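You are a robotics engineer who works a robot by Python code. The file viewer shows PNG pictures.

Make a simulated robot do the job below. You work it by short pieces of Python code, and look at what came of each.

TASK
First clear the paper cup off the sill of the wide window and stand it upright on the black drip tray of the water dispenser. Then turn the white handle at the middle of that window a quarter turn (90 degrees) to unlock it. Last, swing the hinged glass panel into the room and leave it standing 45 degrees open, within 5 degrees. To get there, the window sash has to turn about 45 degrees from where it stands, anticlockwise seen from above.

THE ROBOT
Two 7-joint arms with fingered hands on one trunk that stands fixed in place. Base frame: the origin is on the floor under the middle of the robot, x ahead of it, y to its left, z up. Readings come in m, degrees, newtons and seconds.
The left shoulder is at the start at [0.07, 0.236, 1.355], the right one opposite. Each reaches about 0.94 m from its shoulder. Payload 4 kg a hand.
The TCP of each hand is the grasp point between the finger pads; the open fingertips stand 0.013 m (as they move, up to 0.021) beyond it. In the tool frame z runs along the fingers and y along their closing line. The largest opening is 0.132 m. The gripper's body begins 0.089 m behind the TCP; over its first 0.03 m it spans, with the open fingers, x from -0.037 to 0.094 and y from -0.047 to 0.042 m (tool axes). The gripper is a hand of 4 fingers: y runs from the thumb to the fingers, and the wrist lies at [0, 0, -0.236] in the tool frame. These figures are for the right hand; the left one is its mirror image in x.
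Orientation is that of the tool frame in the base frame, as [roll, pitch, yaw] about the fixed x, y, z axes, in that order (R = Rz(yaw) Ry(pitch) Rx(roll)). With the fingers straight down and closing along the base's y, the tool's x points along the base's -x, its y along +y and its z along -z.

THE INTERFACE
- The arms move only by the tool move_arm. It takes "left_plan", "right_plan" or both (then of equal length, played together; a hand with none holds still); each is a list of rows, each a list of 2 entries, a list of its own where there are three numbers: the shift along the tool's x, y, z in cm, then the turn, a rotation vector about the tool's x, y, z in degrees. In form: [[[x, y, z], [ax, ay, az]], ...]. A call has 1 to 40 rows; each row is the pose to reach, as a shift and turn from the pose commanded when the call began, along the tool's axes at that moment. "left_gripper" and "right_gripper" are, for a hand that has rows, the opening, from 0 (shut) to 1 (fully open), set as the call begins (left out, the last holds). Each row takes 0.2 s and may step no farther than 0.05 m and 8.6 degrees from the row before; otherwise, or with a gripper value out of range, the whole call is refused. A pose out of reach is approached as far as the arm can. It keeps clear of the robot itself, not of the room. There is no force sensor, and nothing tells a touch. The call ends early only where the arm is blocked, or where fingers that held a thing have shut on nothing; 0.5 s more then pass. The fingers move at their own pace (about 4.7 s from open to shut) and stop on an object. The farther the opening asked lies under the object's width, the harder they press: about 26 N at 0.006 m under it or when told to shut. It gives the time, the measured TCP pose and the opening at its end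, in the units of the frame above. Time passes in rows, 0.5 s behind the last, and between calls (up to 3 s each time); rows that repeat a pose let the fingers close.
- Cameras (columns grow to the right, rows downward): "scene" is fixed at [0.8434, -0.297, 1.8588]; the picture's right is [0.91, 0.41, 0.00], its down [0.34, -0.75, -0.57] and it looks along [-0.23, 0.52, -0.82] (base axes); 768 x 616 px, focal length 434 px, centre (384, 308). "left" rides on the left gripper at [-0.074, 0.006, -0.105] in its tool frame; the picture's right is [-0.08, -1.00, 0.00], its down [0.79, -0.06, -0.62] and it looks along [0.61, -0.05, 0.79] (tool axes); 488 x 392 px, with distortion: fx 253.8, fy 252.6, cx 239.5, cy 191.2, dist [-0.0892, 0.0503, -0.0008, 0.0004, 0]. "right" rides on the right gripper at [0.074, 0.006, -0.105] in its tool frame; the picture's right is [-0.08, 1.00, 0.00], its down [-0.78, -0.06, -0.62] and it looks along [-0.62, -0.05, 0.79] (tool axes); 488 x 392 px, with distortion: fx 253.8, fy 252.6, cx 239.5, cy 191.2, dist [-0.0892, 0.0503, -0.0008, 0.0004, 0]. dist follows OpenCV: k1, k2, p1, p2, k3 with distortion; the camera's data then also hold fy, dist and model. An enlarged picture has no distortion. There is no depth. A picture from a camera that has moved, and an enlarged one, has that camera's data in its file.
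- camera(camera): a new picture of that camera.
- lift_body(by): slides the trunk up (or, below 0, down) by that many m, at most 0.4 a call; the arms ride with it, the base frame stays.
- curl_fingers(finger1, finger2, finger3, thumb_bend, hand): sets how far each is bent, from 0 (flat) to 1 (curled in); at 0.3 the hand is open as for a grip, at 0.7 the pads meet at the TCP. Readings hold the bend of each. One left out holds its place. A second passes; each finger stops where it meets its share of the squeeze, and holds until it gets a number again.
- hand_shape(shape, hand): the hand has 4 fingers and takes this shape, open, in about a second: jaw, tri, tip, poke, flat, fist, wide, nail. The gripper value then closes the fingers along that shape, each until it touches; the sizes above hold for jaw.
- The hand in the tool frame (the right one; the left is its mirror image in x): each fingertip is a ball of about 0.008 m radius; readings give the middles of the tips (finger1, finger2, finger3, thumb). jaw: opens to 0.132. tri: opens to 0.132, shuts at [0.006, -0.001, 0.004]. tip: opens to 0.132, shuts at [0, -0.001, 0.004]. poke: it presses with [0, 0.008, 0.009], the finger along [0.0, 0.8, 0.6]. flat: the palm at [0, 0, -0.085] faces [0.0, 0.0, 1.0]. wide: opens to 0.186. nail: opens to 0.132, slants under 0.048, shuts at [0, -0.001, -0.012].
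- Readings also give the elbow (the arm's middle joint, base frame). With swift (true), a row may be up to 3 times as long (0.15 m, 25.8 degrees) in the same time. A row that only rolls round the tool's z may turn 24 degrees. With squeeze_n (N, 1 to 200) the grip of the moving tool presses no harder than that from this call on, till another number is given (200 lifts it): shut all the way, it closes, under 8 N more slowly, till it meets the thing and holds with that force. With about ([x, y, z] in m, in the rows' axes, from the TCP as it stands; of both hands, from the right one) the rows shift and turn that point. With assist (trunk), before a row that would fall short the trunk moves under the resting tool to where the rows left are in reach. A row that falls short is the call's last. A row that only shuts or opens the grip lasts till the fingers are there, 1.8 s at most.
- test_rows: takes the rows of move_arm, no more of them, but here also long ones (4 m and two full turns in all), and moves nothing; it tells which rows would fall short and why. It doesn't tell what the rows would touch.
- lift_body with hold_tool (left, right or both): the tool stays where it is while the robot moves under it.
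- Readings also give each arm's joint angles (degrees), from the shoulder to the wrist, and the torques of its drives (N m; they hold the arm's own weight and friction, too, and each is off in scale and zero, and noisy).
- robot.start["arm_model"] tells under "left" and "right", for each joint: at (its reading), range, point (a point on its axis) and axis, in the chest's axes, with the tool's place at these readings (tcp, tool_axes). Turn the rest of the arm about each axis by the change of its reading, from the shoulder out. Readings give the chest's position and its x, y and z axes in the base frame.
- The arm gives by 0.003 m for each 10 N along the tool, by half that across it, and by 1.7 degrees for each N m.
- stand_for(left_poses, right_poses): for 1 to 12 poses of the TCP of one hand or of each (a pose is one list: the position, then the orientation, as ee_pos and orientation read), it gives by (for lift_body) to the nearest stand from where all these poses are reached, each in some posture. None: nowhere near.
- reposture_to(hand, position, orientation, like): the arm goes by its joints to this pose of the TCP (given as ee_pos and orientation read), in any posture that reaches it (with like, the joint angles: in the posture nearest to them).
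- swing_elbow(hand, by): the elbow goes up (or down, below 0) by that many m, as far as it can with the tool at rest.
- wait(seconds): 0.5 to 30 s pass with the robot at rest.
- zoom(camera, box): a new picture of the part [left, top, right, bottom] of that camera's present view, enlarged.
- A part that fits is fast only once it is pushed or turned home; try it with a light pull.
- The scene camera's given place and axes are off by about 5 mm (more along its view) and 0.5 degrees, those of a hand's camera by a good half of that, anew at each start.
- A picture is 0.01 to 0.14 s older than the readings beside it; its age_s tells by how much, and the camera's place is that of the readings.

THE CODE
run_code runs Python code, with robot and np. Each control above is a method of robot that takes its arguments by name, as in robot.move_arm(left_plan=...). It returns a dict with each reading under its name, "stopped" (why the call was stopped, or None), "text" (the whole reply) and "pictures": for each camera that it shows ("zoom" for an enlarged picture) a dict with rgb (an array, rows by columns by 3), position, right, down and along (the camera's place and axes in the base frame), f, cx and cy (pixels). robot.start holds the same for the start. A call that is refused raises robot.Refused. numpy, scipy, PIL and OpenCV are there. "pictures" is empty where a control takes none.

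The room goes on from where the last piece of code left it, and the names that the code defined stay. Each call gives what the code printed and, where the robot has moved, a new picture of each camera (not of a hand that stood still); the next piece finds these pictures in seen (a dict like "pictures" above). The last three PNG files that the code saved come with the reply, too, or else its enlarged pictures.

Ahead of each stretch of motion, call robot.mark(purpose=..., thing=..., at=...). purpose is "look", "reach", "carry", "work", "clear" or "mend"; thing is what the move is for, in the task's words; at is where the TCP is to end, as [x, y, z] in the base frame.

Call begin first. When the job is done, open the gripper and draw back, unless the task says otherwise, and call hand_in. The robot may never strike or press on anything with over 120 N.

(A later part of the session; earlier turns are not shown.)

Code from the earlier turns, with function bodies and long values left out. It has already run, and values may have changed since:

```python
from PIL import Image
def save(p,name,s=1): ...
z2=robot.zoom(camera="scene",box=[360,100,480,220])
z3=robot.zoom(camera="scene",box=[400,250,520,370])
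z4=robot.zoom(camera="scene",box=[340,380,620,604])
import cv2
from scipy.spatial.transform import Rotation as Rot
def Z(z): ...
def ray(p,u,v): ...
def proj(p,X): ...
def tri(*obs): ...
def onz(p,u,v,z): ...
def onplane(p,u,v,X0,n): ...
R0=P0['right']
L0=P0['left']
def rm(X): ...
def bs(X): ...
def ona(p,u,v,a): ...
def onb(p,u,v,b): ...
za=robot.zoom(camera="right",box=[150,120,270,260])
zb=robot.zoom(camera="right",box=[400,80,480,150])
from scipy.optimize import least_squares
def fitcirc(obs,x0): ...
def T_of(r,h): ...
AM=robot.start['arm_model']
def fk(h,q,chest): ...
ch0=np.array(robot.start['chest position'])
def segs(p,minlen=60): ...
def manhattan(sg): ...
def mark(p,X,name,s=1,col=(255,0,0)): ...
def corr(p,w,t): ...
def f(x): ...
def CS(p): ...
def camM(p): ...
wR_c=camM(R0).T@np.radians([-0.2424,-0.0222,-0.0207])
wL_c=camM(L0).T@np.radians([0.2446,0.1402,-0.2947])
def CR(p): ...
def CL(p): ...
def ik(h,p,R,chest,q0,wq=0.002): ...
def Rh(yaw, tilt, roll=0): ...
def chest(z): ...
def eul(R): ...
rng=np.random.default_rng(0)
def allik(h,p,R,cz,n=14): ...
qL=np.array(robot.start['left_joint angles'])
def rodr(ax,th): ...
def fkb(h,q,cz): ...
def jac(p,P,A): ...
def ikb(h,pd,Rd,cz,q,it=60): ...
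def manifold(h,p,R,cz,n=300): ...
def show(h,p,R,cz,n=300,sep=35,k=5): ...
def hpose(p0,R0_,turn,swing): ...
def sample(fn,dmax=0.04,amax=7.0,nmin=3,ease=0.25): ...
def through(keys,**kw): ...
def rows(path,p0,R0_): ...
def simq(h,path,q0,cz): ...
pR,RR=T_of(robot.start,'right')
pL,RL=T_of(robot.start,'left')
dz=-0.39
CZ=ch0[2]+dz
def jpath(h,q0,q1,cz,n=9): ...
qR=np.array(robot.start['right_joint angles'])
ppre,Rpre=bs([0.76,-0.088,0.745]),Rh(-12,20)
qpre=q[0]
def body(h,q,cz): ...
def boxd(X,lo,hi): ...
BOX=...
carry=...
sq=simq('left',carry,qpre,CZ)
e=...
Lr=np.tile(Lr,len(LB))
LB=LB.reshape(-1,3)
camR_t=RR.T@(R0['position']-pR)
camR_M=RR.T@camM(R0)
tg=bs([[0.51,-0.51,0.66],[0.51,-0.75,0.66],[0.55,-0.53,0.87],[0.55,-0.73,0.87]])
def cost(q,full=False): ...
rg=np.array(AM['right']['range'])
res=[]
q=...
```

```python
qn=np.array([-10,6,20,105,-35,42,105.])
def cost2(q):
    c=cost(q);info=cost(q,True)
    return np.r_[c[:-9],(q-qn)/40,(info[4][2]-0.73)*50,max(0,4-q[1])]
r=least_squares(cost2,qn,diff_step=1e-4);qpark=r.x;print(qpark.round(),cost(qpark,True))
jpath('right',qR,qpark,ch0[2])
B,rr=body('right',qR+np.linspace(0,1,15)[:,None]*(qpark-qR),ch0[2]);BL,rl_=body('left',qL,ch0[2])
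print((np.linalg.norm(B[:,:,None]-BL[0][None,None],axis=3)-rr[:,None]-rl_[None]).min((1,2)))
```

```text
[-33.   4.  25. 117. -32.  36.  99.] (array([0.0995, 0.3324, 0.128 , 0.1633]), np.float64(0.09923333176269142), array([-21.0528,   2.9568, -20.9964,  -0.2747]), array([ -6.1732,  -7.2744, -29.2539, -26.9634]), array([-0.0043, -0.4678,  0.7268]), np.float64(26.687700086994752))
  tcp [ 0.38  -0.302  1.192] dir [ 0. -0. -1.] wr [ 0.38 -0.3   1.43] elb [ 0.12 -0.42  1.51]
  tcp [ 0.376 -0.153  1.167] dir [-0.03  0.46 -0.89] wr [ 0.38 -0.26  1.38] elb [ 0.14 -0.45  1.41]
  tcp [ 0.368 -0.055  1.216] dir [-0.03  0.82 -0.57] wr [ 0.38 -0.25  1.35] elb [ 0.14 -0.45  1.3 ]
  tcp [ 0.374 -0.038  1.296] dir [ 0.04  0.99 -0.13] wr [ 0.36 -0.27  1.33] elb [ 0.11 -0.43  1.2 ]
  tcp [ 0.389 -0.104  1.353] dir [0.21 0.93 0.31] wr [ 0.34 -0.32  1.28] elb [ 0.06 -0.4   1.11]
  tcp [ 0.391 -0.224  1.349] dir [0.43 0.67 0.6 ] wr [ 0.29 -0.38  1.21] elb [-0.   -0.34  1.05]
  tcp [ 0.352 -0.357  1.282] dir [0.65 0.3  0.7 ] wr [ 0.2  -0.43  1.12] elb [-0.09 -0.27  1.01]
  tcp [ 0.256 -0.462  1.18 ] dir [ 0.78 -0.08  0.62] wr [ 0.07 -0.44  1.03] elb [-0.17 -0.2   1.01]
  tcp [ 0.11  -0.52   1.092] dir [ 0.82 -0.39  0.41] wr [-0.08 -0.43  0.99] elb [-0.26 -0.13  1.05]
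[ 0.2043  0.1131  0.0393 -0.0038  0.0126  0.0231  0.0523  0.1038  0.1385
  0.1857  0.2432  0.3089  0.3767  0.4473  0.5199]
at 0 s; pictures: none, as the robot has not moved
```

```python
def extra(q):
    qs=qR+np.linspace(0,1,9)[:,None]*(q-qR);p,R,_,_=fkb('right',qs,CZ)
    d=p[-1]-p[0];d/=np.linalg.norm(d)+1e-9;v=p-p[0];dev=np.linalg.norm(v-np.outer(v@d,d),axis=1).max()
    B,rr=body('right',qs,CZ);dl=(np.linalg.norm(B[:,:,None]-BL0[0][None,None],axis=3)-rr[:,None]-rl_[None]).min()
    rot=np.degrees(Rot.from_matrix(R[1:]@R[:-1].transpose(0,2,1)).magnitude().sum())
    return dev,dl,min(p[0,2],p[-1,2])-p[:,2].min(),rot,p[-1,2]
BL0,rl_=body('left',qL,CZ)
def cost3(q):
    dev,dl,sink,rot,z=extra(q)
    return np.r_[cost(q),max(0,dev-0.06)*25,max(0,0.12-dl)*50,max(0,sink-0.02)*60,rot/150,max(0,0.42-z)*50]
res=[]
for i in range(30):
    q0=[qn,np.array([115,34,-137,45,-75,100,6.]),np.array([-4,28,-21,87,-22,38,-16.])][i%3]
    r=least_squares(cost3,np.clip(q0+rng.normal(0,25,7),rg[:,0]+5,rg[:,1]-5),bounds=(rg[:,0],rg[:,1]),max_nfev=50,diff_step=1e-4);res.append((r.cost,r.x))
res.sort(key=lambda t:t[0]);ch=[]
for c,q in res:
    if all(np.abs(q-x).max()>15 for x in ch): ch.append(q);print(round(c,2),q.round(),cost(q,True),np.array(extra(q)))
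jpath('right',qR,ch[0],CZ)
```

```text
5.03 [ 115.   34. -138.   44.  -75.   99.   -2.] (array([0.0908, 0.0951, 0.0778, 0.0995]), np.float64(0.09516982061083812), array([ -8.6746, -21.4969,  14.9212,   4.5764]), array([-14.9578,  11.8488,  -3.3204,  21.2886]), array([ 0.1315, -0.6641,  0.9303]), np.float64(8.51773013011642)) [ 0.0231  0.2043  0.0013 79.3416  0.8808]
6.17 [ 119.   33. -139.   44.  -76.   74.  -48.] (array([0.0914, 0.0993, 0.0721, 0.0996]), np.float64(0.09691570254422976), array([  6.1505, -21.09  ,  11.2987, -12.9524]), array([-7.9538, -3.4413, 16.1457, 23.4652]), array([ 0.1075, -0.7469,  0.8878]), np.float64(7.885628771534073)) [ 0.04    0.2043  0.0005 77.4026  0.8363]
8.98 [  3.  27. -21.  68. -75. 101.  26.] (array([0.0906, 0.3665, 0.0821, 0.1195]), np.float64(0.11504975999771855), array([-4.2225, 21.6247,  1.3144, 18.4945]), array([17.1398, 22.3612, -2.8691,  2.1485]), array([ 0.0415, -0.4348,  0.6095]), np.float64(9.200256918889622)) [  0.1338   0.0905   0.     193.5639   0.6657]
9.8 [  83.   37. -130.   30.  -76.  107.  -43.] (array([0.0865, 0.0905, 0.0656, 0.0992]), np.float64(0.09768824465556059), array([  3.2572, -11.3867,  21.4989,  12.6214]), array([-8.9812, 17.3446,  5.6046, 25.3994]), array([ 0.0621, -0.6717,  0.6743]), np.float64(7.909012787204134)) [  0.037    0.2043   0.     112.1081   0.6686]
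10.41 [ -8.  28. -14.  86.  -9.  59.  83.] (array([0.0933, 0.3474, 0.083 , 0.1427]), np.float64(0.09728895535231753), array([-10.0585,  16.8317,   2.8601,  21.8028]), array([ -9.9599,   2.548 , -31.2764, -20.7031]), array([ 0.1113, -0.473 ,  0.6369]), np.float64(51.21002622404015)) [  0.1122   0.057    0.     177.6736   0.6374]
11.53 [-17.  35. -20.  87.  -1.  36. -48.] (array([0.0861, 0.3535, 0.0927, 0.1492]), np.float64(0.2251868943777811), array([ 14.9325, -10.0463,  17.0301,   0.5689]), array([-11.4428,  -5.5286,   3.0434,   5.4146]), array([ 0.1023, -0.4636,  0.4085]), np.float64(49.41863101887734)) [  0.1438   0.0651   0.     206.7426   0.4795]
11.79 [ -5.  17.   6.  81. -48.  56.  73.] (array([0.0939, 0.3244, 0.0771, 0.1402]), np.float64(0.09707554168613855), array([-9.1146, 20.8221, -0.6971, 21.7748]), array([ -5.2609,   1.7795, -29.1761, -22.9901]), array([ 0.1093, -0.504 ,  0.6524]), np.float64(36.10474917066545)) [  0.0988   0.0498   0.     179.7601   0.6531]
12.37 [-14.  36. -21.  91.   4.  46.  24.] (array([0.0829, 0.3902, 0.0979, 0.152 ]), np.float64(0.10154462457309371), array([-2.1863, -3.334 , 21.5062, 15.3576]), array([-32.5949,  -5.6194, -31.3598, -12.2902]), array([ 0.1259, -0.4231,  0.5471]), np.float64(51.67988076679546)) [  0.1306   0.0615   0.     186.4124   0.5788]
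12.94 [  1.  26. -12.  73. -62.  55.  -7.] (array([0.0865, 0.3553, 0.0765, 0.125 ]), np.float64(0.09600460660057107), array([ 1.1363,  6.2814, 20.597 , 21.8481]), array([-1.3117, 23.493 , -6.5674, 12.4075]), array([ 0.1313, -0.3862,  0.5412]), np.float64(22.350611348741552)) [  0.1244   0.0854   0.     165.7277   0.5739]
12.96 [-57.  32.  16.  58. -56.  93. 152.] (array([0.0909, 0.4032, 0.0823, 0.1408]), np.float64(0.4244493389035775), array([ -8.5835,  -9.4243, -20.1001, -21.1742]), array([-18.1708, -32.2068, -18.7058, -29.8632]), array([-0.3989, -0.4004,  0.469 ]), np.float64(8.542477338930745)) [  0.1517   0.0945   0.0215 236.0353   0.4804]
13.82 [-13.  29. -13.  82. -30.  41. -49.] (array([0.0867, 0.3985, 0.0907, 0.1387]), np.float64(0.21814488563763285), array([  4.9654, -15.1778,  13.6407,  -0.6609]), array([-6.5414,  7.1219,  4.8016, 12.5936]), array([ 0.1241, -0.4073,  0.4125]), np.float64(51.672729608978614)) [  0.1525   0.0658   0.     193.6425   0.4773]
14.17 [-10.  34. -29.  73.   7.  59. -10.] (array([0.0824, 0.3914, 0.0737, 0.1355]), np.float64(0.21508217593088091), array([11.0787, -5.2631, 21.8396,  9.6849]), array([-23.722 ,  -5.3962, -14.5522,  -2.985 ]), array([ 0.0945, -0.424 ,  0.4116]), np.float64(55.72732367477286)) [  0.136    0.0784   0.     197.421    0.4758]
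18.52 [ 26.  15.  37.  96. -76.  17. 126.] (array([0.0854, 0.1964, 0.0941, 0.0935]), np.float64(0.09163210652002268), array([-11.3836,  18.01  ,  -9.9246,  14.9384]), array([24.0723, 24.7326, -0.5214, -1.2593]), array([ 0.1075, -0.6653,  0.9564]), np.float64(7.890208937908227)) [  0.2372   0.0758   0.     160.9507   0.9362]
20.27 [-34.  42. -15.  75. -24.  67. -31.] (array([0.0732, 0.3917, 0.0858, 0.1454]), np.float64(0.34212938333498116), array([ 9.703 ,  0.5106, 20.2215, 12.6901]), array([-10.0214,   4.1707,  -4.109 ,   5.9419]), array([-0.1103, -0.3227,  0.3858]), np.float64(32.03314958773724)) [  0.1444   0.0856   0.     196.5543   0.4212]
21.5 [ -6.  13.  17.  81. -50.  51. 124.] (array([0.0816, 0.2809, 0.0578, 0.1175]), np.float64(0.09277805294599373), array([ -1.043 ,  26.0652, -10.5947,  10.0012]), array([ -0.6944, -17.4782, -22.4105, -33.8115]), array([ 0.0763, -0.5941,  0.6398]), np.float64(34.082553763634955)) [  0.0999   0.0512   0.     190.2984   0.6495]
25.26 [ 152.  -11. -131.   74.  -58.   47.   93.] (array([0.2308, 0.4552, 0.0855, 0.1046]), np.float64(0.08338764577866949), array([ -4.2773, -14.9873,   0.2807, -11.9501]), array([-32.2875, -14.6206,  -7.0665,   4.7183]), array([ 0.4032, -0.2993,  1.0526]), np.float64(11.536854369918503)) [ 0.0193  0.2043  0.     27.1335  0.9898]
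26.3 [-45.  58. -23.  85.  -2.  66. -12.] (array([0.0526, 0.3805, 0.1001, 0.1454]), np.float64(0.3647540234815522), array([10.6327,  3.1472, 21.5856, 15.3953]), array([-2.5587, 11.3972,  2.9986, 13.2499]), array([-0.1872, -0.3152,  0.4279]), np.float64(21.45715921678496)) [  0.1406   0.1016   0.     182.2136   0.4432]
28.78 [-17.  27.  19. 135.  -7.   3. 136.] (array([0.0804, 0.2538, 0.0855, 0.1084]), np.float64(0.07976613343695174), array([-20.7343,   4.5602, -23.6914,  -2.5953]), array([27.7996, 19.2365,  3.6707, -1.3449]), array([ 0.0424, -0.5521,  0.942 ]), np.float64(9.486184359775109)) [  0.2185   0.0305   0.0175 191.0654   0.9273]
28.84 [-42.  56. -28.  75.   1. 101.  16.] (array([0.0517, 0.381 , 0.0913, 0.1392]), np.float64(0.37768626082467877), array([-1.5818,  1.894 , 10.4969, 12.2937]), array([-2.5165, 11.8656, -5.5926,  5.7545]), array([-0.2548, -0.2921,  0.4989]), np.float64(14.316284352728417)) [  0.1368   0.104    0.0076 186.8562   0.5254]
  tcp [ 0.38  -0.302  0.802] dir [ 0. -0. -1.] wr [ 0.38 -0.3   1.04] elb [ 0.12 -0.42  1.12]
  tcp [ 0.369 -0.339  0.801] dir [-0.06  0.13 -0.99] wr [ 0.38 -0.37  1.03] elb [ 0.1  -0.44  1.12]
  tcp [ 0.358 -0.376  0.804] dir [-0.08  0.28 -0.96] wr [ 0.38 -0.44  1.03] elb [ 0.08 -0.46  1.11]
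  tcp [ 0.348 -0.413  0.81 ] dir [-0.04  0.42 -0.91] wr [ 0.36 -0.51  1.02] elb [ 0.07 -0.48  1.11]
  tcp [ 0.337 -0.454  0.82 ] dir [ 0.03  0.54 -0.84] wr [ 0.33 -0.58  1.02] elb [ 0.05 -0.49  1.1 ]
  tcp [ 0.323 -0.497  0.832] dir [ 0.14  0.63 -0.76] wr [ 0.29 -0.65  1.01] elb [ 0.03 -0.51  1.09]
  tcp [ 0.305 -0.544  0.847] dir [ 0.28  0.69 -0.67] wr [ 0.24 -0.71  1.01] elb [ 0.01 -0.52  1.09]
  tcp [ 0.28  -0.592  0.863] dir [ 0.42  0.7  -0.58] wr [ 0.18 -0.76  1.  ] elb [-0.02 -0.53  1.08]
  tcp [ 0.247 -0.64   0.881] dir [ 0.56  0.67 -0.49] wr [ 0.12 -0.8   1.  ] elb [-0.04 -0.54  1.07]
at 0 s; pictures: none, as the robot has not moved
```

```python
qpark=np.array([115,34,-138,44,-75,99,-2.])
def brief(r,h='left'):
    p,R=T_of(r,h)
    print('stopped',r['stopped'],'t',r['time'],h,'room',rm(p),'eul',r[h+'_orientation'],'open',r[h+'_opening'],'\n q',r[h+'_joint angles'],'tau',r[h+'_joint torques'],'\n elb',r[h+'_elbow'],'chest',r['chest position'],'bend',r[h+'_bend'])
robot.mark(purpose="reach",thing="paper cup",at=(pL+[0,0,dz]).tolist())
r=robot.lift_body(by=dz);brief(r);brief(r,'right')
R1=robot.camera(camera="right")['pictures']['right'];L1=robot.camera(camera="left")['pictures']['left']
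R1z=Z(robot.zoom(camera="right",box=[110,170,370,380]))
p,R,_,_=fkb('right',qpark[None],r['chest position'][2])
robot.mark(purpose="clear",thing="way to the drip tray of the water dispenser",at=p[0].tolist())
r=robot.reposture_to(hand="right",position=p[0].tolist(),orientation=eul(R[0]).tolist(),like=qpark.tolist());brief(r,'right');print(r['text'][:300])
save(R1z,'a.png',2)
```

```text
stopped None t 5.2 left room [0.4813 0.0525 0.7993] eul [-179.8, -0.1, 179.9] open 0.1318 
 q [14.7, 122.4, 2.1, 142.7, -73.4, 32.6, -126.1] tau [3.86, 10.08, 5.55, -4.01, 0.17, -0.09, -0.08] 
 elb [0.0541, 0.5286, 1.1542] chest [0.0017, 0.0019, 0.9646] bend [0.3, 0.3, 0.3, 0.3]
stopped None t 5.2 right room [ 0.3798 -0.3016  0.803 ] eul [-180.0, -0.1, 179.9] open 0.1317 
 q [117.7, 2.2, -98.4, 88.4, -83.6, 27.8, 85.7] tau [25.35, 5.36, 8.91, -3.03, 0.11, -0.27, 0.06] 
 elb [0.3813, -0.2176, 1.1211] chest [0.0017, 0.0019, 0.9646] bend [0.3, 0.3, 0.3, 0.3]
stopped None t 7.4 right room [ 0.2474 -0.6459  0.8827] eul [119.4, 7.2, -170.7] open 0.1317 
 q [115.2, 37.6, -132.2, 47.7, -68.3, 93.0, 7.4] tau [30.78, -3.45, 7.09, -3.48, 0.1, 0.98, 0.04] 
 elb [0.3411, -0.4284, 1.0677] chest [0.0026, 0.0004, 0.9637] bend [0.3, 0.3, 0.3, 0.3]
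time: 7.4
left_ee_pos: [0.3038, 0.377, 0.7999]
left_orientation: [-179.8, -0.1, 179.9]
left_opening: 0.1318
left_shape: jaw
left_bend: [0.3, 0.3, 0.3, 0.3]
left_fingertips: [[-0.0223, 0.0739, 0.0048], [0.0002, 0.0738, 0.0053], [0.0228, 0.0744, 0.0055], [-0.0006, -0.0759, 0.0036]]
left_joint angles:
at 7 s; pictures: scene, right, left, a.png
```

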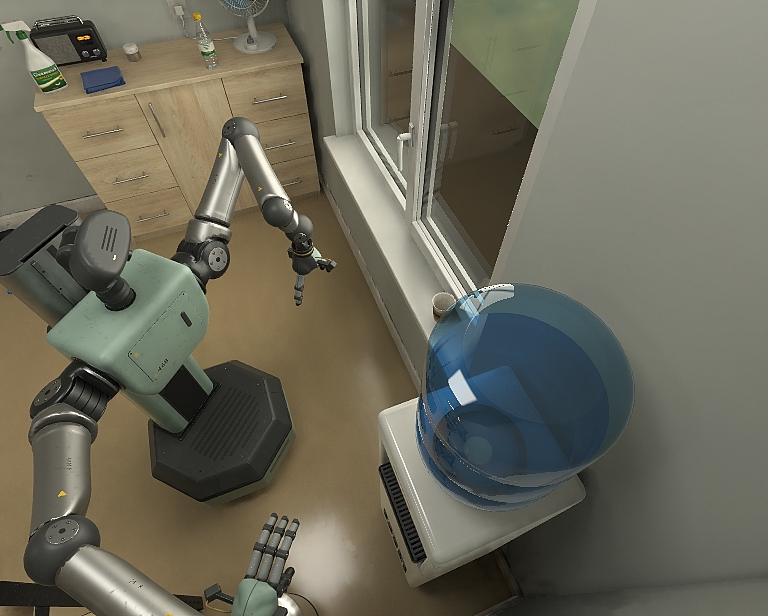

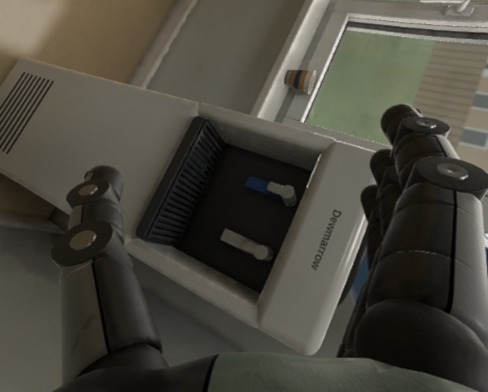

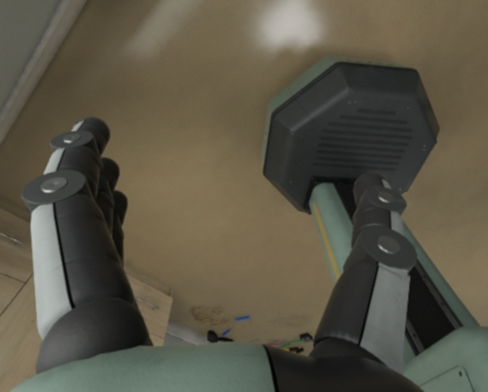

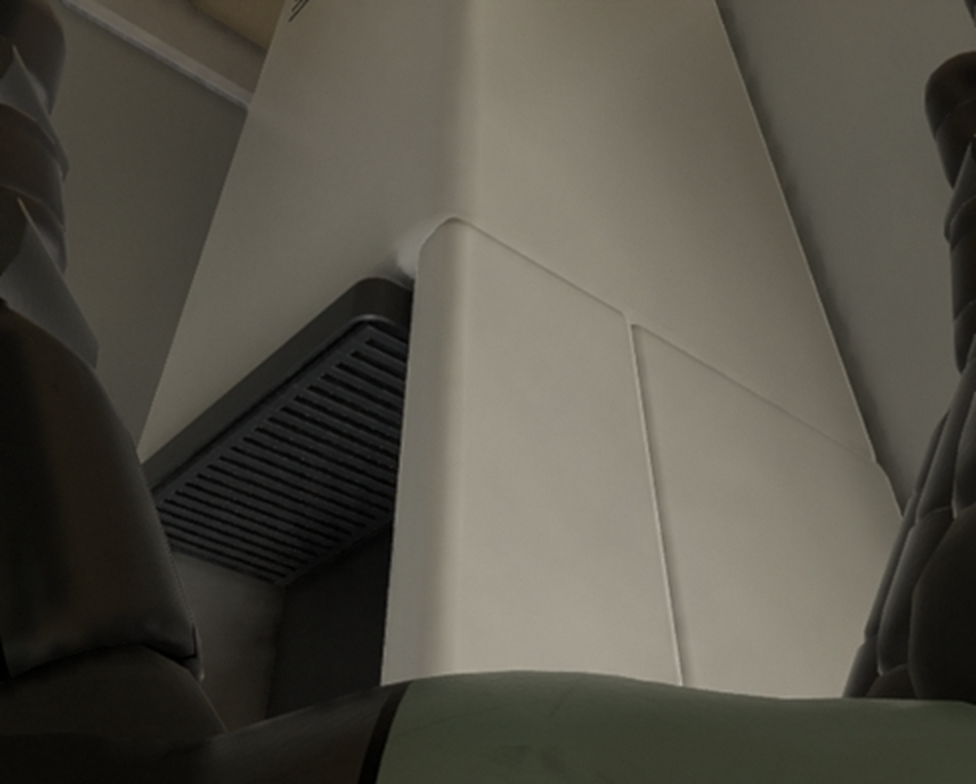

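```python
R2=seen['right'];rpark=r
e1=Z(robot.zoom(camera="right",box=[120,100,370,320]));e2=Z(robot.zoom(camera="right",box=[255,45,345,125]));e3=Z(robot.zoom(camera="right",box=[408,0,488,60]))
save(e1,'a.png',2);save(e2,'b.png',2);save(e3,'c.png',2)
sg=[]
for box in [[0,0,250,200],[240,0,488,200],[120,100,370,320],[200,170,380,350],[250,0,400,130],[340,0,488,110]]:
    sg+=segs(Z(robot.zoom(camera="right",box=box)),60)
w,c,s=manhattan(sg);print(np.degrees(w),c,s,np.degrees(camM(R2).T@w),np.degrees(wR_c));wR2=w
```

```text
[ 0.024  -0.1329 -0.062 ] [ 0 61 48] 0.0011579128326367977 [-0.1201  0.057  -0.0663] [-0.0413 -0.2018 -0.1314]
at 7 s; pictures: a.png, b.png, c.png
```

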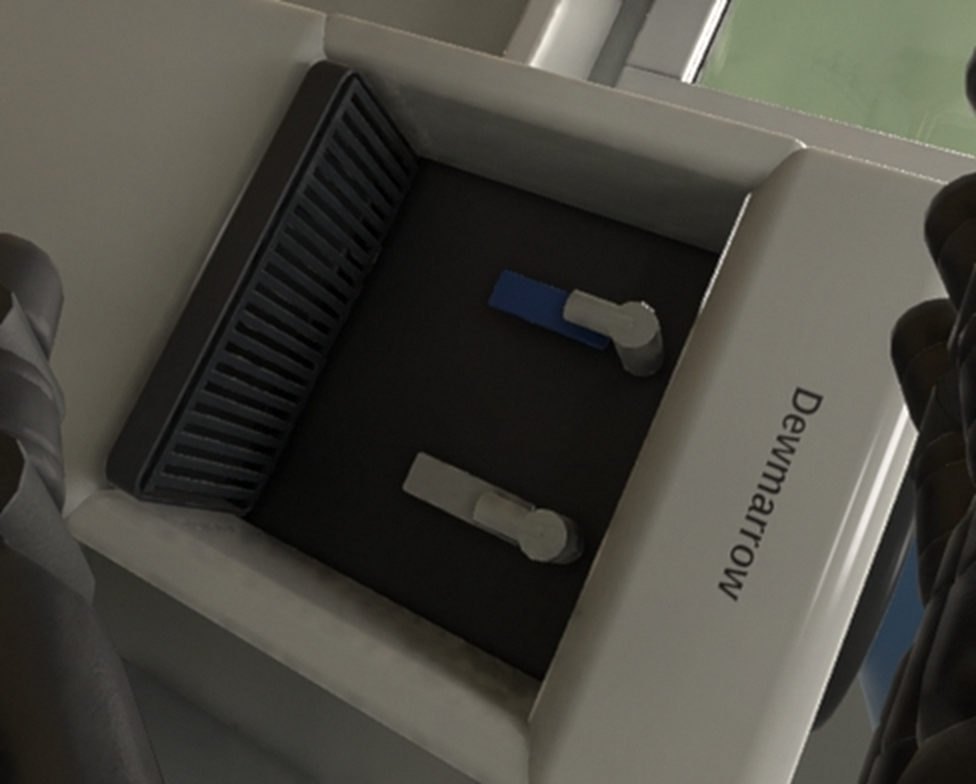

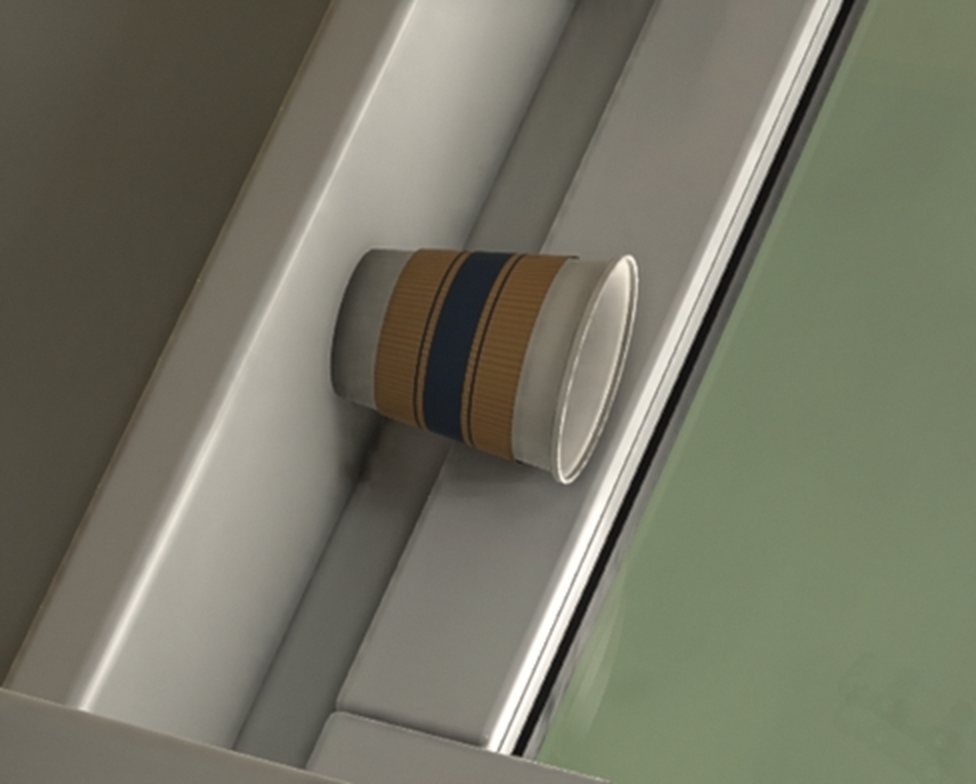

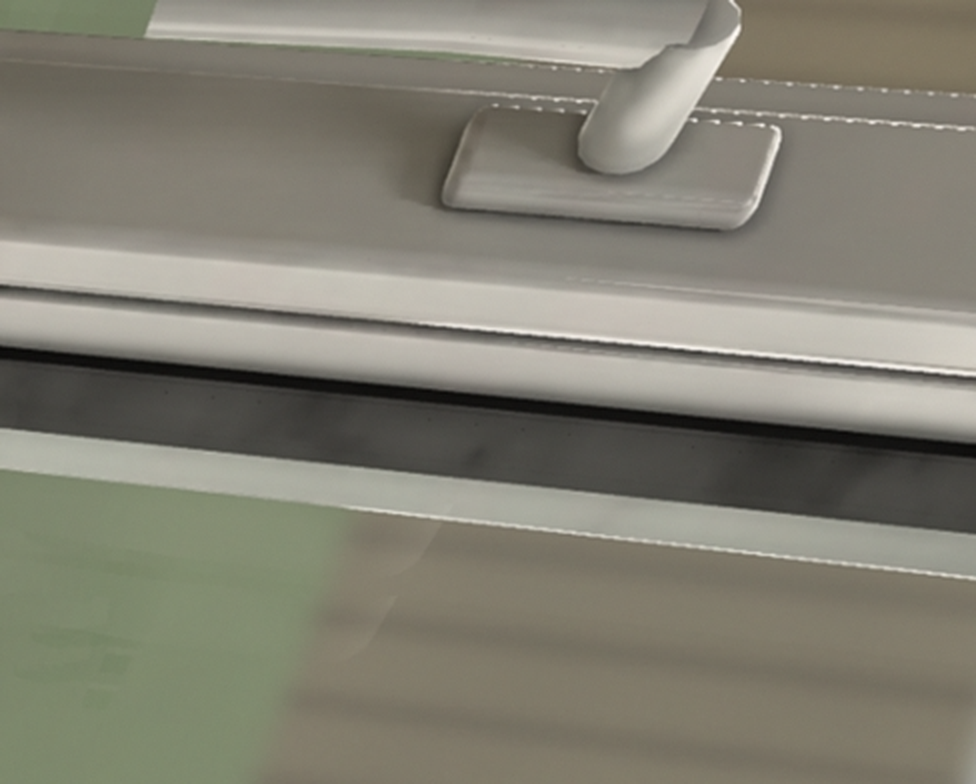

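```python
def CR2(p): return corr(p,wR2,np.zeros(3))
E1,E2,E3=CR2(e1),CR2(e2),CR2(e3)
rimS=[(CS(Z(z3)),u,v) for u,v in [(243,258),(255,230),(296,216),(340,229),(362,268),(345,303),(305,315),(262,299)]]
rimA=[(CR(Z(zb)),u/2,v/2) for u,v in [(430,426),(500,382),(590,359),(660,372),(700,410),(707,450),(690,510),(640,580),(570,640)]]
rimB=[(E2,u/2,v/2) for u,v in [(629,254),(638,285),(628,355),(597,440),(566,484),(553,450),(565,375),(595,295)]]
def circres(obs,c,rad):
    th=np.linspace(0,2*np.pi,720);X=c+rad*np.stack([np.cos(th),np.sin(th),0*th],1);out=[]
    for p,u,v in obs:
        o,d=ray(p,u,v);V=X-o;dist=np.linalg.norm(V-np.outer(V@d,d),axis=1).min()
        out.append(dist*np.sign(np.linalg.norm(onz(p,u,v,c[2])-c)-rad))
    return np.array(out)
rr=least_squares(lambda x:circres(rimS+rimA+rimB,x[:3],x[3]),[0.695,0.536,0.725,0.038],diff_step=1e-4);cup=rr.x;print(rm(cup[:3]),cup[3],rr.fun)
ob=[(E2,u/2,v/2) for u,v in [(372,250),(352,275),(336,325),(331,370),(338,397)]]
rr=least_squares(lambda x:circres(ob,np.r_[cup[:2],x[0]],x[1]),[0.64,0.027],diff_step=1e-4);print('base',rr.x,rr.fun)
for nm,a,b,c in [('tray front L',(353,68),(365,314),(555,100)),('tray back R',(250,513),(283,586),None),('seam corner',(327,17),(453,217),(628,42))]:
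    o=[(E1,a[0]/2,a[1]/2),(CR(R1z),b[0]/2,b[1]/2)]+([(CR(Z(za)),c[0]/2,c[1]/2)] if c else []);X,e=tri(*o);print(nm,rm(X),e)
X,e=tri((E1,135/2,492/2),(CR(Z(za)),304/2,390/2),(CS(Z(z4)),203,503));print('tray front R',rm(X),e)
X,e=tri((E1,530/2,722/2),(CR(Z(za)),246/2,676/2));print('alcove top R',rm(X),e)
X,e=tri((E1,752/2,193/2),(CR(Z(za)),572/2,360/2));print('alcove top L',rm(X),e)
print('back L',rm(onz(E1,210,78.5,0.667)))
for a in(0.54,0.56,0.58,0.60): print(a,'noz',ona(E1,568/2,305/2,a),ona(E1,478/2,510/2,a),'body',ona(E1,636/2,322/2,a),ona(E1,543/2,535/2,a),'pad',ona(E1,497/2,288/2,a),ona(E1,411/2,470/2,a))
X,e=tri((E3,622/2,145/2),(CS(Z(z2)),331,183));print('hub base',rm(X),e)
X,e=tri((E3,718/2,20/2),(CS(Z(z2)),281,193));print('hub end',rm(X),e)
```

```text
[ 0.8699 -0.1126  0.7231] 0.038684213832892105 [-0.0016 -0.0008 -0.0016 -0.0012 -0.001   0.0008  0.0012  0.0003 -0.0014
 -0.0003  0.0004  0.0009  0.0014  0.0012  0.0005 -0.0001 -0.      0.0003
  0.0012  0.0017  0.0006 -0.0007  0.0006  0.0012  0.0004]
base [0.6327 0.0254] [ 0.0004  0.0002  0.     -0.0002 -0.0004]
tray front L [ 0.492  -0.5083  0.6763] [0.002, 0.0005, 0.002]
tray back R [ 0.6038 -0.7462  0.6764] [0.0005, 0.0005]
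seam corner [ 0.5106 -0.4765  0.6337] [0.0011, 0.0005, 0.0012]
tray front R [ 0.4926 -0.7447  0.6737] [0.0023, 0.0031, 0.0035]
alcove top R [ 0.5097 -0.7465  0.8786] [0.0068, 0.0068]
alcove top L [ 0.5106 -0.5021  0.8815] [0.0035, 0.0035]
back L [ 0.6185 -0.5004  0.667 ]
0.54 noz [ 0.54   -0.5762  0.8191] [ 0.54   -0.6849  0.8197] body [ 0.54   -0.5724  0.8533] [ 0.54   -0.6824  0.8528] pad [ 0.54   -0.5808  0.7815] [ 0.54   -0.6815  0.7805]
0.56 noz [ 0.56   -0.5717  0.8138] [ 0.56   -0.6857  0.8144] body [ 0.56   -0.5677  0.8496] [ 0.56   -0.6831  0.8491] pad [ 0.56   -0.5765  0.7743] [ 0.56   -0.6822  0.7732]
0.58 noz [ 0.58   -0.5672  0.8084] [ 0.58   -0.6865  0.809 ] body [ 0.58  -0.563  0.846] [ 0.58   -0.6837  0.8454] pad [ 0.58   -0.5722  0.7671] [ 0.58   -0.6828  0.766 ]
0.6 noz [ 0.6    -0.5627  0.8031] [ 0.6    -0.6873  0.8037] body [ 0.6    -0.5583  0.8423] [ 0.6    -0.6844  0.8417] pad [ 0.6    -0.5679  0.7599] [ 0.6    -0.6834  0.7587]
hub base [0.9007 0.2836 1.0689] [0.001, 0.001]
hub end [0.866  0.2806 1.0728] [0.0018, 0.0018]
at 7 s; pictures: none, as the robot has not moved
```

```python
CZ=r['chest position'][2];qL=np.array(r['left_joint angles'])
Rg=Rh(-4,17);pg=np.r_[cup[:2],0.633+0.053]
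ppre=pg-0.11*Rg[:,2]+[0,0,0.01]
q,e,P=ikb('left',ppre,Rg,CZ,np.array([[100,72,-125,122,-30,-70,-132.]]));print(q,e);qpre=q[0]
jpath('left',qL,qpre,CZ)
robot.mark(purpose="reach",thing="paper cup",at=pg.tolist())
r=robot.reposture_to(hand="left",position=ppre.tolist(),orientation=eul(Rg).tolist(),like=qpre.tolist());brief(r)
```

```text
[[  64.4027   67.6176  -77.9172  116.253   -51.5536  -86.1023 -122.611 ]] [0.]
  tcp [0.483 0.053 0.799] dir [-0. -0. -1.] wr [0.48 0.05 1.04] elb [0.41 0.34 1.15]
  tcp [0.541 0.028 0.781] dir [ 0.14 -0.16 -0.98] wr [0.51 0.07 1.01] elb [0.43 0.36 1.11]
  tcp [0.597 0.007 0.765] dir [ 0.29 -0.27 -0.92] wr [0.53 0.07 0.98] elb [0.44 0.37 1.07]
  tcp [ 0.647 -0.011  0.749] dir [ 0.43 -0.32 -0.85] wr [0.55 0.06 0.95] elb [0.46 0.36 1.03]
  tcp [ 0.689 -0.028  0.733] dir [ 0.56 -0.32 -0.77] wr [0.56 0.05 0.91] elb [0.47 0.35 0.99]
  tcp [ 0.722 -0.045  0.719] dir [ 0.68 -0.28 -0.68] wr [0.56 0.02 0.88] elb [0.49 0.33 0.95]
  tcp [ 0.746 -0.064  0.712] dir [ 0.79 -0.22 -0.58] wr [ 0.56 -0.01  0.85] elb [0.51 0.3  0.93]
  tcp [ 0.76  -0.084  0.713] dir [ 0.88 -0.14 -0.45] wr [ 0.55 -0.05  0.82] elb [0.53 0.27 0.91]
  tcp [ 0.765 -0.105  0.728] dir [ 0.95 -0.07 -0.29] wr [ 0.54 -0.09  0.8 ] elb [0.54 0.23 0.9 ]
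stopped None t 11.4 left room [ 0.7652 -0.106   0.7291] eul [179.5, 72.8, -139.7] open 0.1319 
 q [64.7, 67.4, -77.6, 116.0, -54.4, -85.8, -120.3] tau [13.54, 4.8, 8.43, 1.9, 0.56, -0.94, -0.16] 
 elb [0.2194, 0.5457, 0.9034] chest [0.0045, 0.0004, 0.9645] bend [0.3, 0.3, 0.3, 0.3]
at 11 s; pictures: scene, left
```

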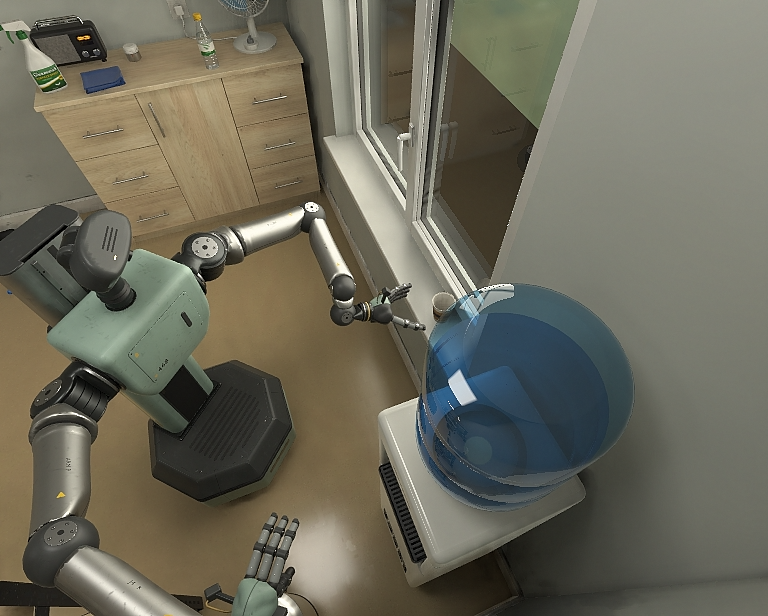

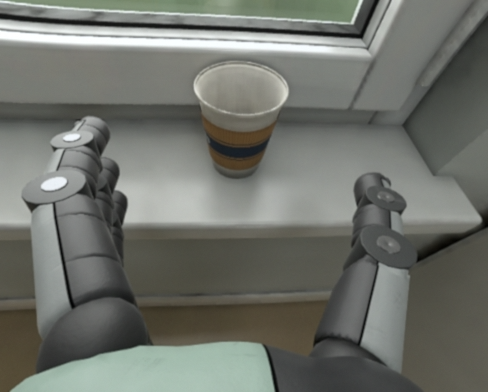

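```python
L2=seen['left']
g1=Z(robot.zoom(camera="left",box=[150,45,330,190]));g2=Z(robot.zoom(camera="left",box=[300,0,488,190]));g3=Z(robot.zoom(camera="left",box=[0,0,488,392]))
def circ(c,rad,n=40):
    th=np.linspace(0,2*np.pi,n,endpoint=False);return np.array(c)+rad*np.stack([np.cos(th),np.sin(th),0*th],1)
mark(CL(g1),np.r_[circ(cup[:3],cup[3]),circ(np.r_[cup[:2],0.633],0.0254)],'a.png',2)
save(g2,'b.png',2)
sg=[]
for box in [[0,0,250,200],[240,0,488,200],[120,150,370,350],[100,0,400,130],[340,0,488,110]]:
    sg+=segs(Z(robot.zoom(camera="left",box=box)),60)
w,c,s=manhattan(sg);print(np.degrees(w),c,s,np.degrees(camM(L2).T@w),np.degrees(wL_c));wL2=w
g4=Z(robot.zoom(camera="right",box=[200,0,400,160]));save(g4,'c.png',2)
```

```text
[0.2849 0.1649 0.0754] [ 1 30 18] 0.0011817601928612012 [ 0.0746 -0.3045  0.1257] [-0.1219 -0.3818  0.0753]
at 11 s; pictures: a.png, b.png, c.png
```

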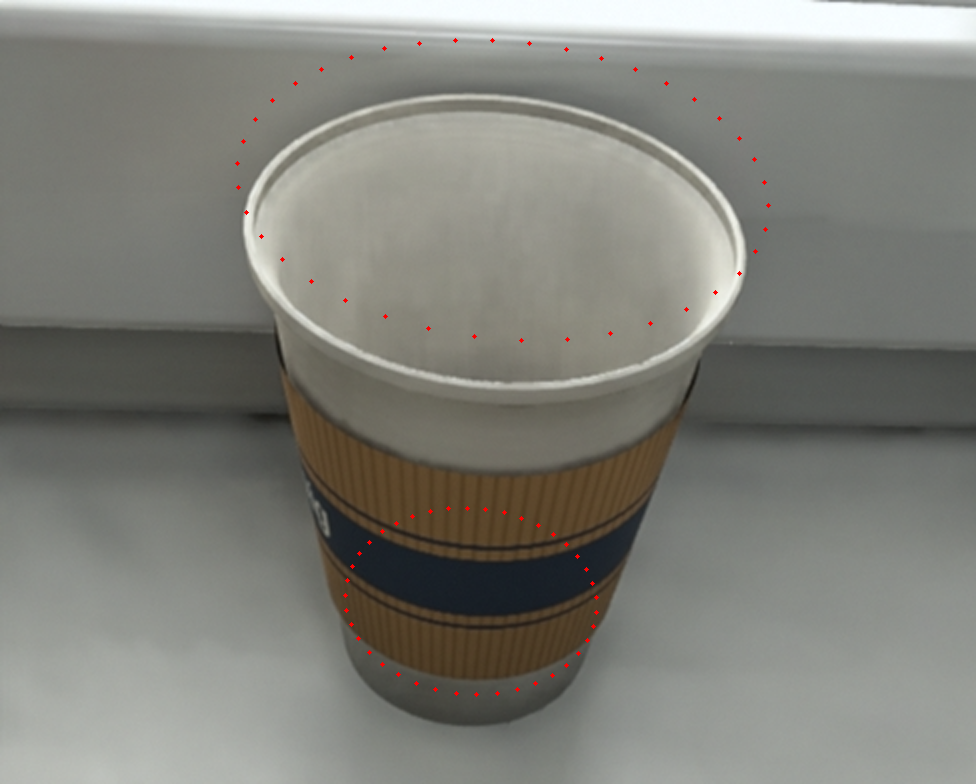

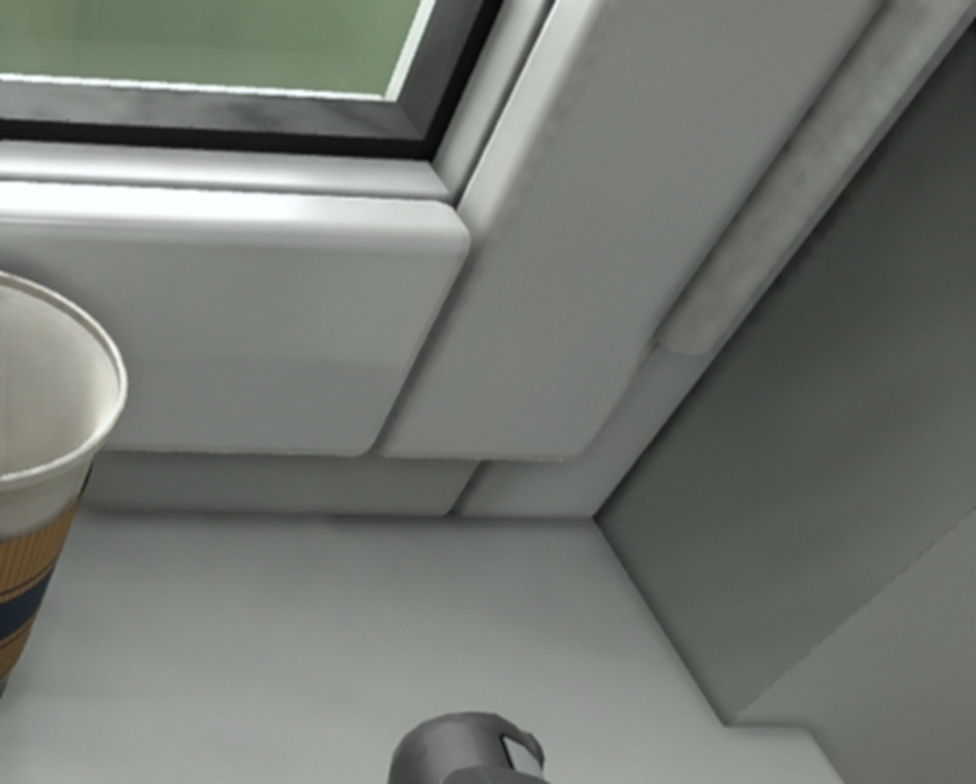

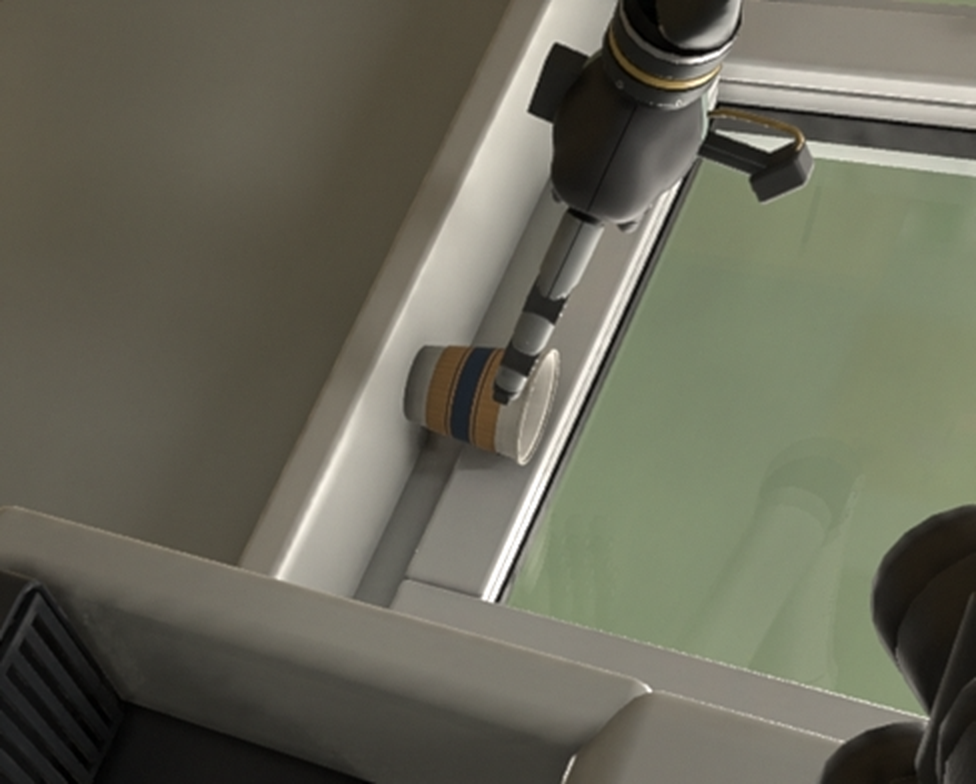

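```python
rpre=r
p,R=T_of(r,'left');tl_=p+np.array(r['left_fingertips'])@R.T
p2,R2_=T_of(r,'right');tr_=p2+np.array(r['right_fingertips'])@R2_.T
def drawballs(P,X,s=2,rad=0.008):
    im=cv2.resize(P['rgb'],None,fx=s,fy=s,interpolation=cv2.INTER_CUBIC)
    im=(255*(im/255.)**0.7).astype(np.uint8)
    for x in X:
        u,v=proj(P,x);d=(x-P['position'])@P['along']
        if abs(u)<3000 and abs(v)<3000: cv2.circle(im,(int(u*s),int(v*s)),int(P['f']*s*rad/d),(255,0,0),1);cv2.circle(im,(int(u*s),int(v*s)),2,(255,0,0),-1)
    return im
h1=Z(robot.zoom(camera="left",box=[30,100,180,220]));h2=Z(robot.zoom(camera="left",box=[300,140,450,260]))
h3=Z(robot.zoom(camera="right",box=[20,140,170,260]));h4=Z(robot.zoom(camera="right",box=[330,90,480,210]))
Image.fromarray(np.vstack([np.hstack([drawballs(CL(h1),tl_,1),drawballs(CL(h2),tl_,1)]),np.hstack([drawballs(CR2(h3),tr_,1),drawballs(CR2(h4),tr_,1)])])).save('a.png')
h5=Z(robot.zoom(camera="right",box=[260,30,360,110]));Image.fromarray(drawballs(CR2(h5),tl_)).save('b.png')
h6=Z(robot.zoom(camera="scene",box=[350,255,475,355]));Image.fromarray(drawballs(CS(h6),tl_,1)).save('c.png')
```

```text
at 11 s; pictures: a.png, b.png, c.png
```

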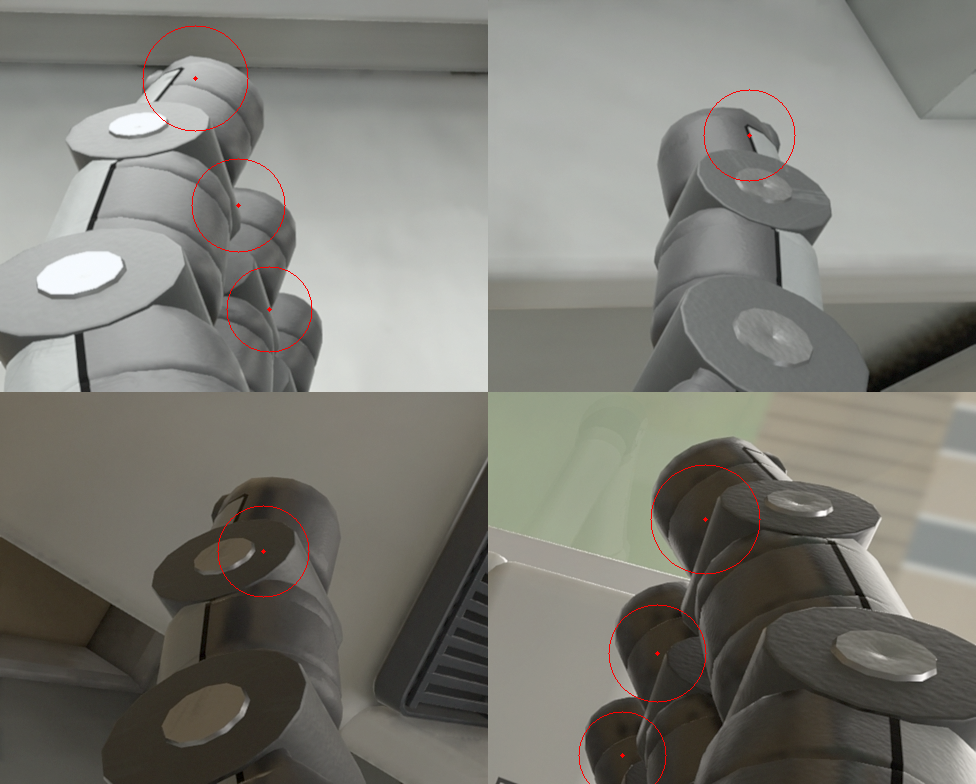

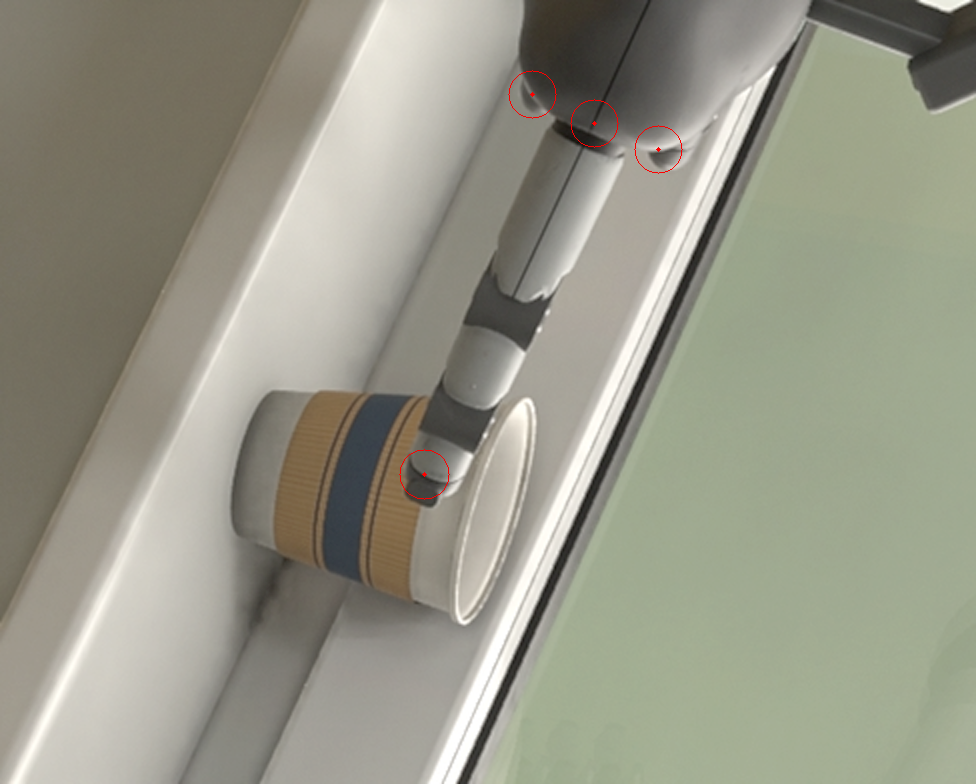

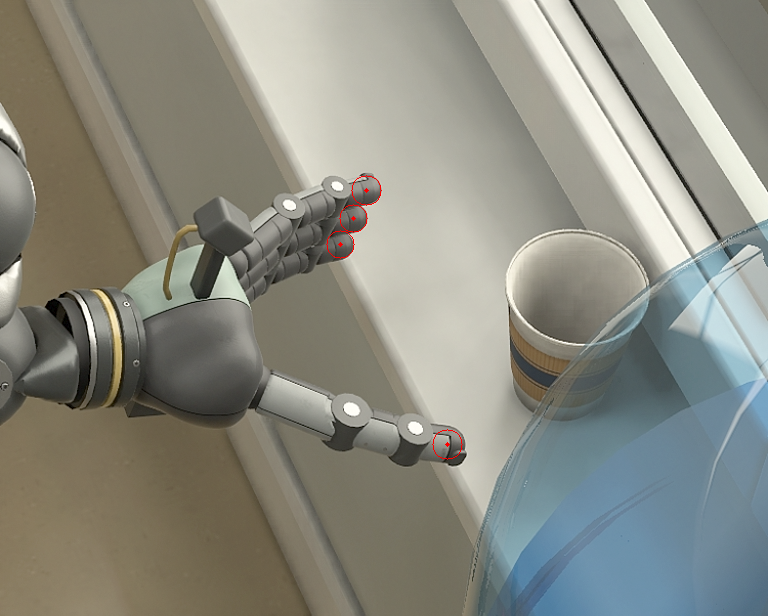

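```python
wR_c=np.radians([-0.08,-0.07,-0.10]);wL_c=np.radians([0.0,-0.34,0.10])
obL=[(h1,tl_[0],(213,106)),(h1,tl_[1],(251,233)),(h1,tl_[2],(283,333)),(h2,tl_[3],(222,154))]
obR=[(h4,tr_[0],(222,102)),(h4,tr_[1],(177,239)),(h4,tr_[2],(142,348)),(h3,tr_[3],(283,132))]
rimL=[(g1,u/2,v/2) for u,v in [(244,228),(290,146),(370,107),(475,94),(600,114),(700,173),(746,258),(722,322),(620,386),(520,395),(400,378),(290,318)]]
baseL=[(g1,u/2,v/2) for u,v in [(346,650),(365,685),(410,714),(470,725),(530,714),(575,680)]]
rawA=[(Z(zb),u,v) for _,u,v in rimA];rawB=[(e2,u,v) for _,u,v in rimB];baseB=[(e2,u/2,v/2) for u,v in [(372,250),(352,275),(336,325),(331,370),(338,397)]]
def cc(p,w,t): return corr(p,camM(p)@w,camM(p)@t)
def f(x):
    tL,tR,c,rr_,zb_,rb=x[:3],x[3:6],x[6:9],x[9],x[10],x[11];wL=wL_c+x[12:15];wR=wR_c+x[15:18]
    o=[(proj(cc(p,wL,tL),X)-uv)/5 for p,X,uv in obL]+[(proj(cc(p,wR,tR),X)-uv)/5 for p,X,uv in obR]
    o.append((proj(cc(h5,wR,tR),tl_[3])-np.array([433,476])/2)/1.5)
    o.append(circres(rimS,c,rr_)/0.003);o.append(circres([(cc(p,wR,tR),u,v) for p,u,v in rawA+rawB],c,rr_)/0.003)
    o.append(circres([(cc(p,wL,tL),u,v) for p,u,v in rimL],c,rr_)/0.001)
    o.append(circres([(cc(p,wL,tL),u,v) for p,u,v in baseL]+[(cc(p,wR,tR),u,v) for p,u,v in baseB],np.r_[c[:2],zb_],rb)/0.0015)
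    o+= [tL/0.004,tR/0.004,x[12:]/np.radians(0.1)]
    return np.concatenate(o)
x0=np.r_[np.zeros(6),cup,0.633,0.0254,np.zeros(6)]
rr=least_squares(lambda y:f(x0+(y-1)*0.01),np.ones(18),diff_step=2e-3);x=x0+(rr.x-1)*0.01;print(x,rm(x[6:9]),rr.fun.round(1))
tL_c,tR_c=x[:3],x[3:6];wL_c=wL_c+x[12:15];wR_c=wR_c+x[15:18];cup=x[6:10];zsill=x[10]
for nm,a,b,c in [('tray front L',(353,68),(365,314),(555,100)),('tray back R',(250,513),(283,586),None),('seam corner',(327,17),(453,217),(628,42))]:
    o=[(CR(e1),a[0]/2,a[1]/2),(CR(R1z),b[0]/2,b[1]/2)]+([(CR(Z(za)),c[0]/2,c[1]/2)] if c else []);X,e=tri(*o);print(nm,rm(X),e)
X,e=tri((CL(g2),372/2,453/2),(CR(e2),335/2,713/2));print('sash seam bottom',rm(X),e)
print('frame corner',rm(onz(CL(g2),594/2,517/2,zsill)),rm(onz(CL(g2),725/2,724/2,zsill)))
for a in(0.905,0.915,0.925): print(a,'hinge',ona(CL(g2),686/2,338/2,a),ona(CL(g2),920/2,0,a))
X,e=tri((CR(e3),622/2,145/2),(CS(Z(z2)),331,183));print('hub base',rm(X),e)
X,e=tri((CR(e3),718/2,20/2),(CS(Z(z2)),281,193));print('hub end',rm(X),e)
```

```text
[ 0.0017 -0.0032 -0.0076 -0.0015  0.004  -0.0013  0.6961  0.536   0.721
  0.039   0.6286  0.0258  0.0003 -0.     -0.0002  0.0023 -0.0004 -0.0012] [ 0.8712 -0.1132  0.721 ] [ 0.3  1.5  0.4 -0.5 -0.6 -1.1  1.2  0.4  0.5  0.7 -0.   0.4 -0.  -0.8
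 -0.7  1.2  0.9 -1.3 -0.2  0.2 -0.2 -0.4 -0.8 -0.4 -0.1 -0.1 -1.5 -1.
 -0.3  0.4  1.   1.2  1.1  1.   1.   0.2 -0.2 -0.1 -0.5 -0.5  0.7  0.9
  0.7 -0.8 -0.4 -0.1  0.2  0.3 -0.2 -0.   0.1  0.8  0.3  0.2 -0.3 -0.2
  0.  -0.1 -0.2  0.   0.3  0.4  0.3  0.1 -0.1 -0.6  0.4 -0.8 -1.9 -0.4
  1.  -0.3  0.2 -0.  -0.1  1.3 -0.2 -0.7]
tray front L [ 0.4934 -0.5118  0.6755] [0.0012, 0.0021, 0.0024]
tray back R [ 0.6057 -0.7506  0.6759] [0.0013, 0.0013]
seam corner [ 0.5122 -0.4798  0.6324] [0.0012, 0.0021, 0.0018]
sash seam bottom [ 0.9162 -0.2419  0.6687] [0.0003, 0.0003]
frame corner [ 0.9401 -0.3446  0.6286] [ 0.8517 -0.3448  0.6286]
0.905 hinge [ 0.905  -0.2988  0.7124] [ 0.905  -0.2965  0.7803]
0.915 hinge [ 0.915  -0.3081  0.7067] [ 0.915  -0.3056  0.7776]
0.925 hinge [ 0.925  -0.3173  0.701 ] [ 0.925  -0.3147  0.775 ]
hub base [0.9026 0.287  1.0662] [0.0006, 0.0006]
hub end [0.8677 0.2838 1.0703] [0.0015, 0.0015]
at 11 s; pictures: none, as the robot has not moved
```

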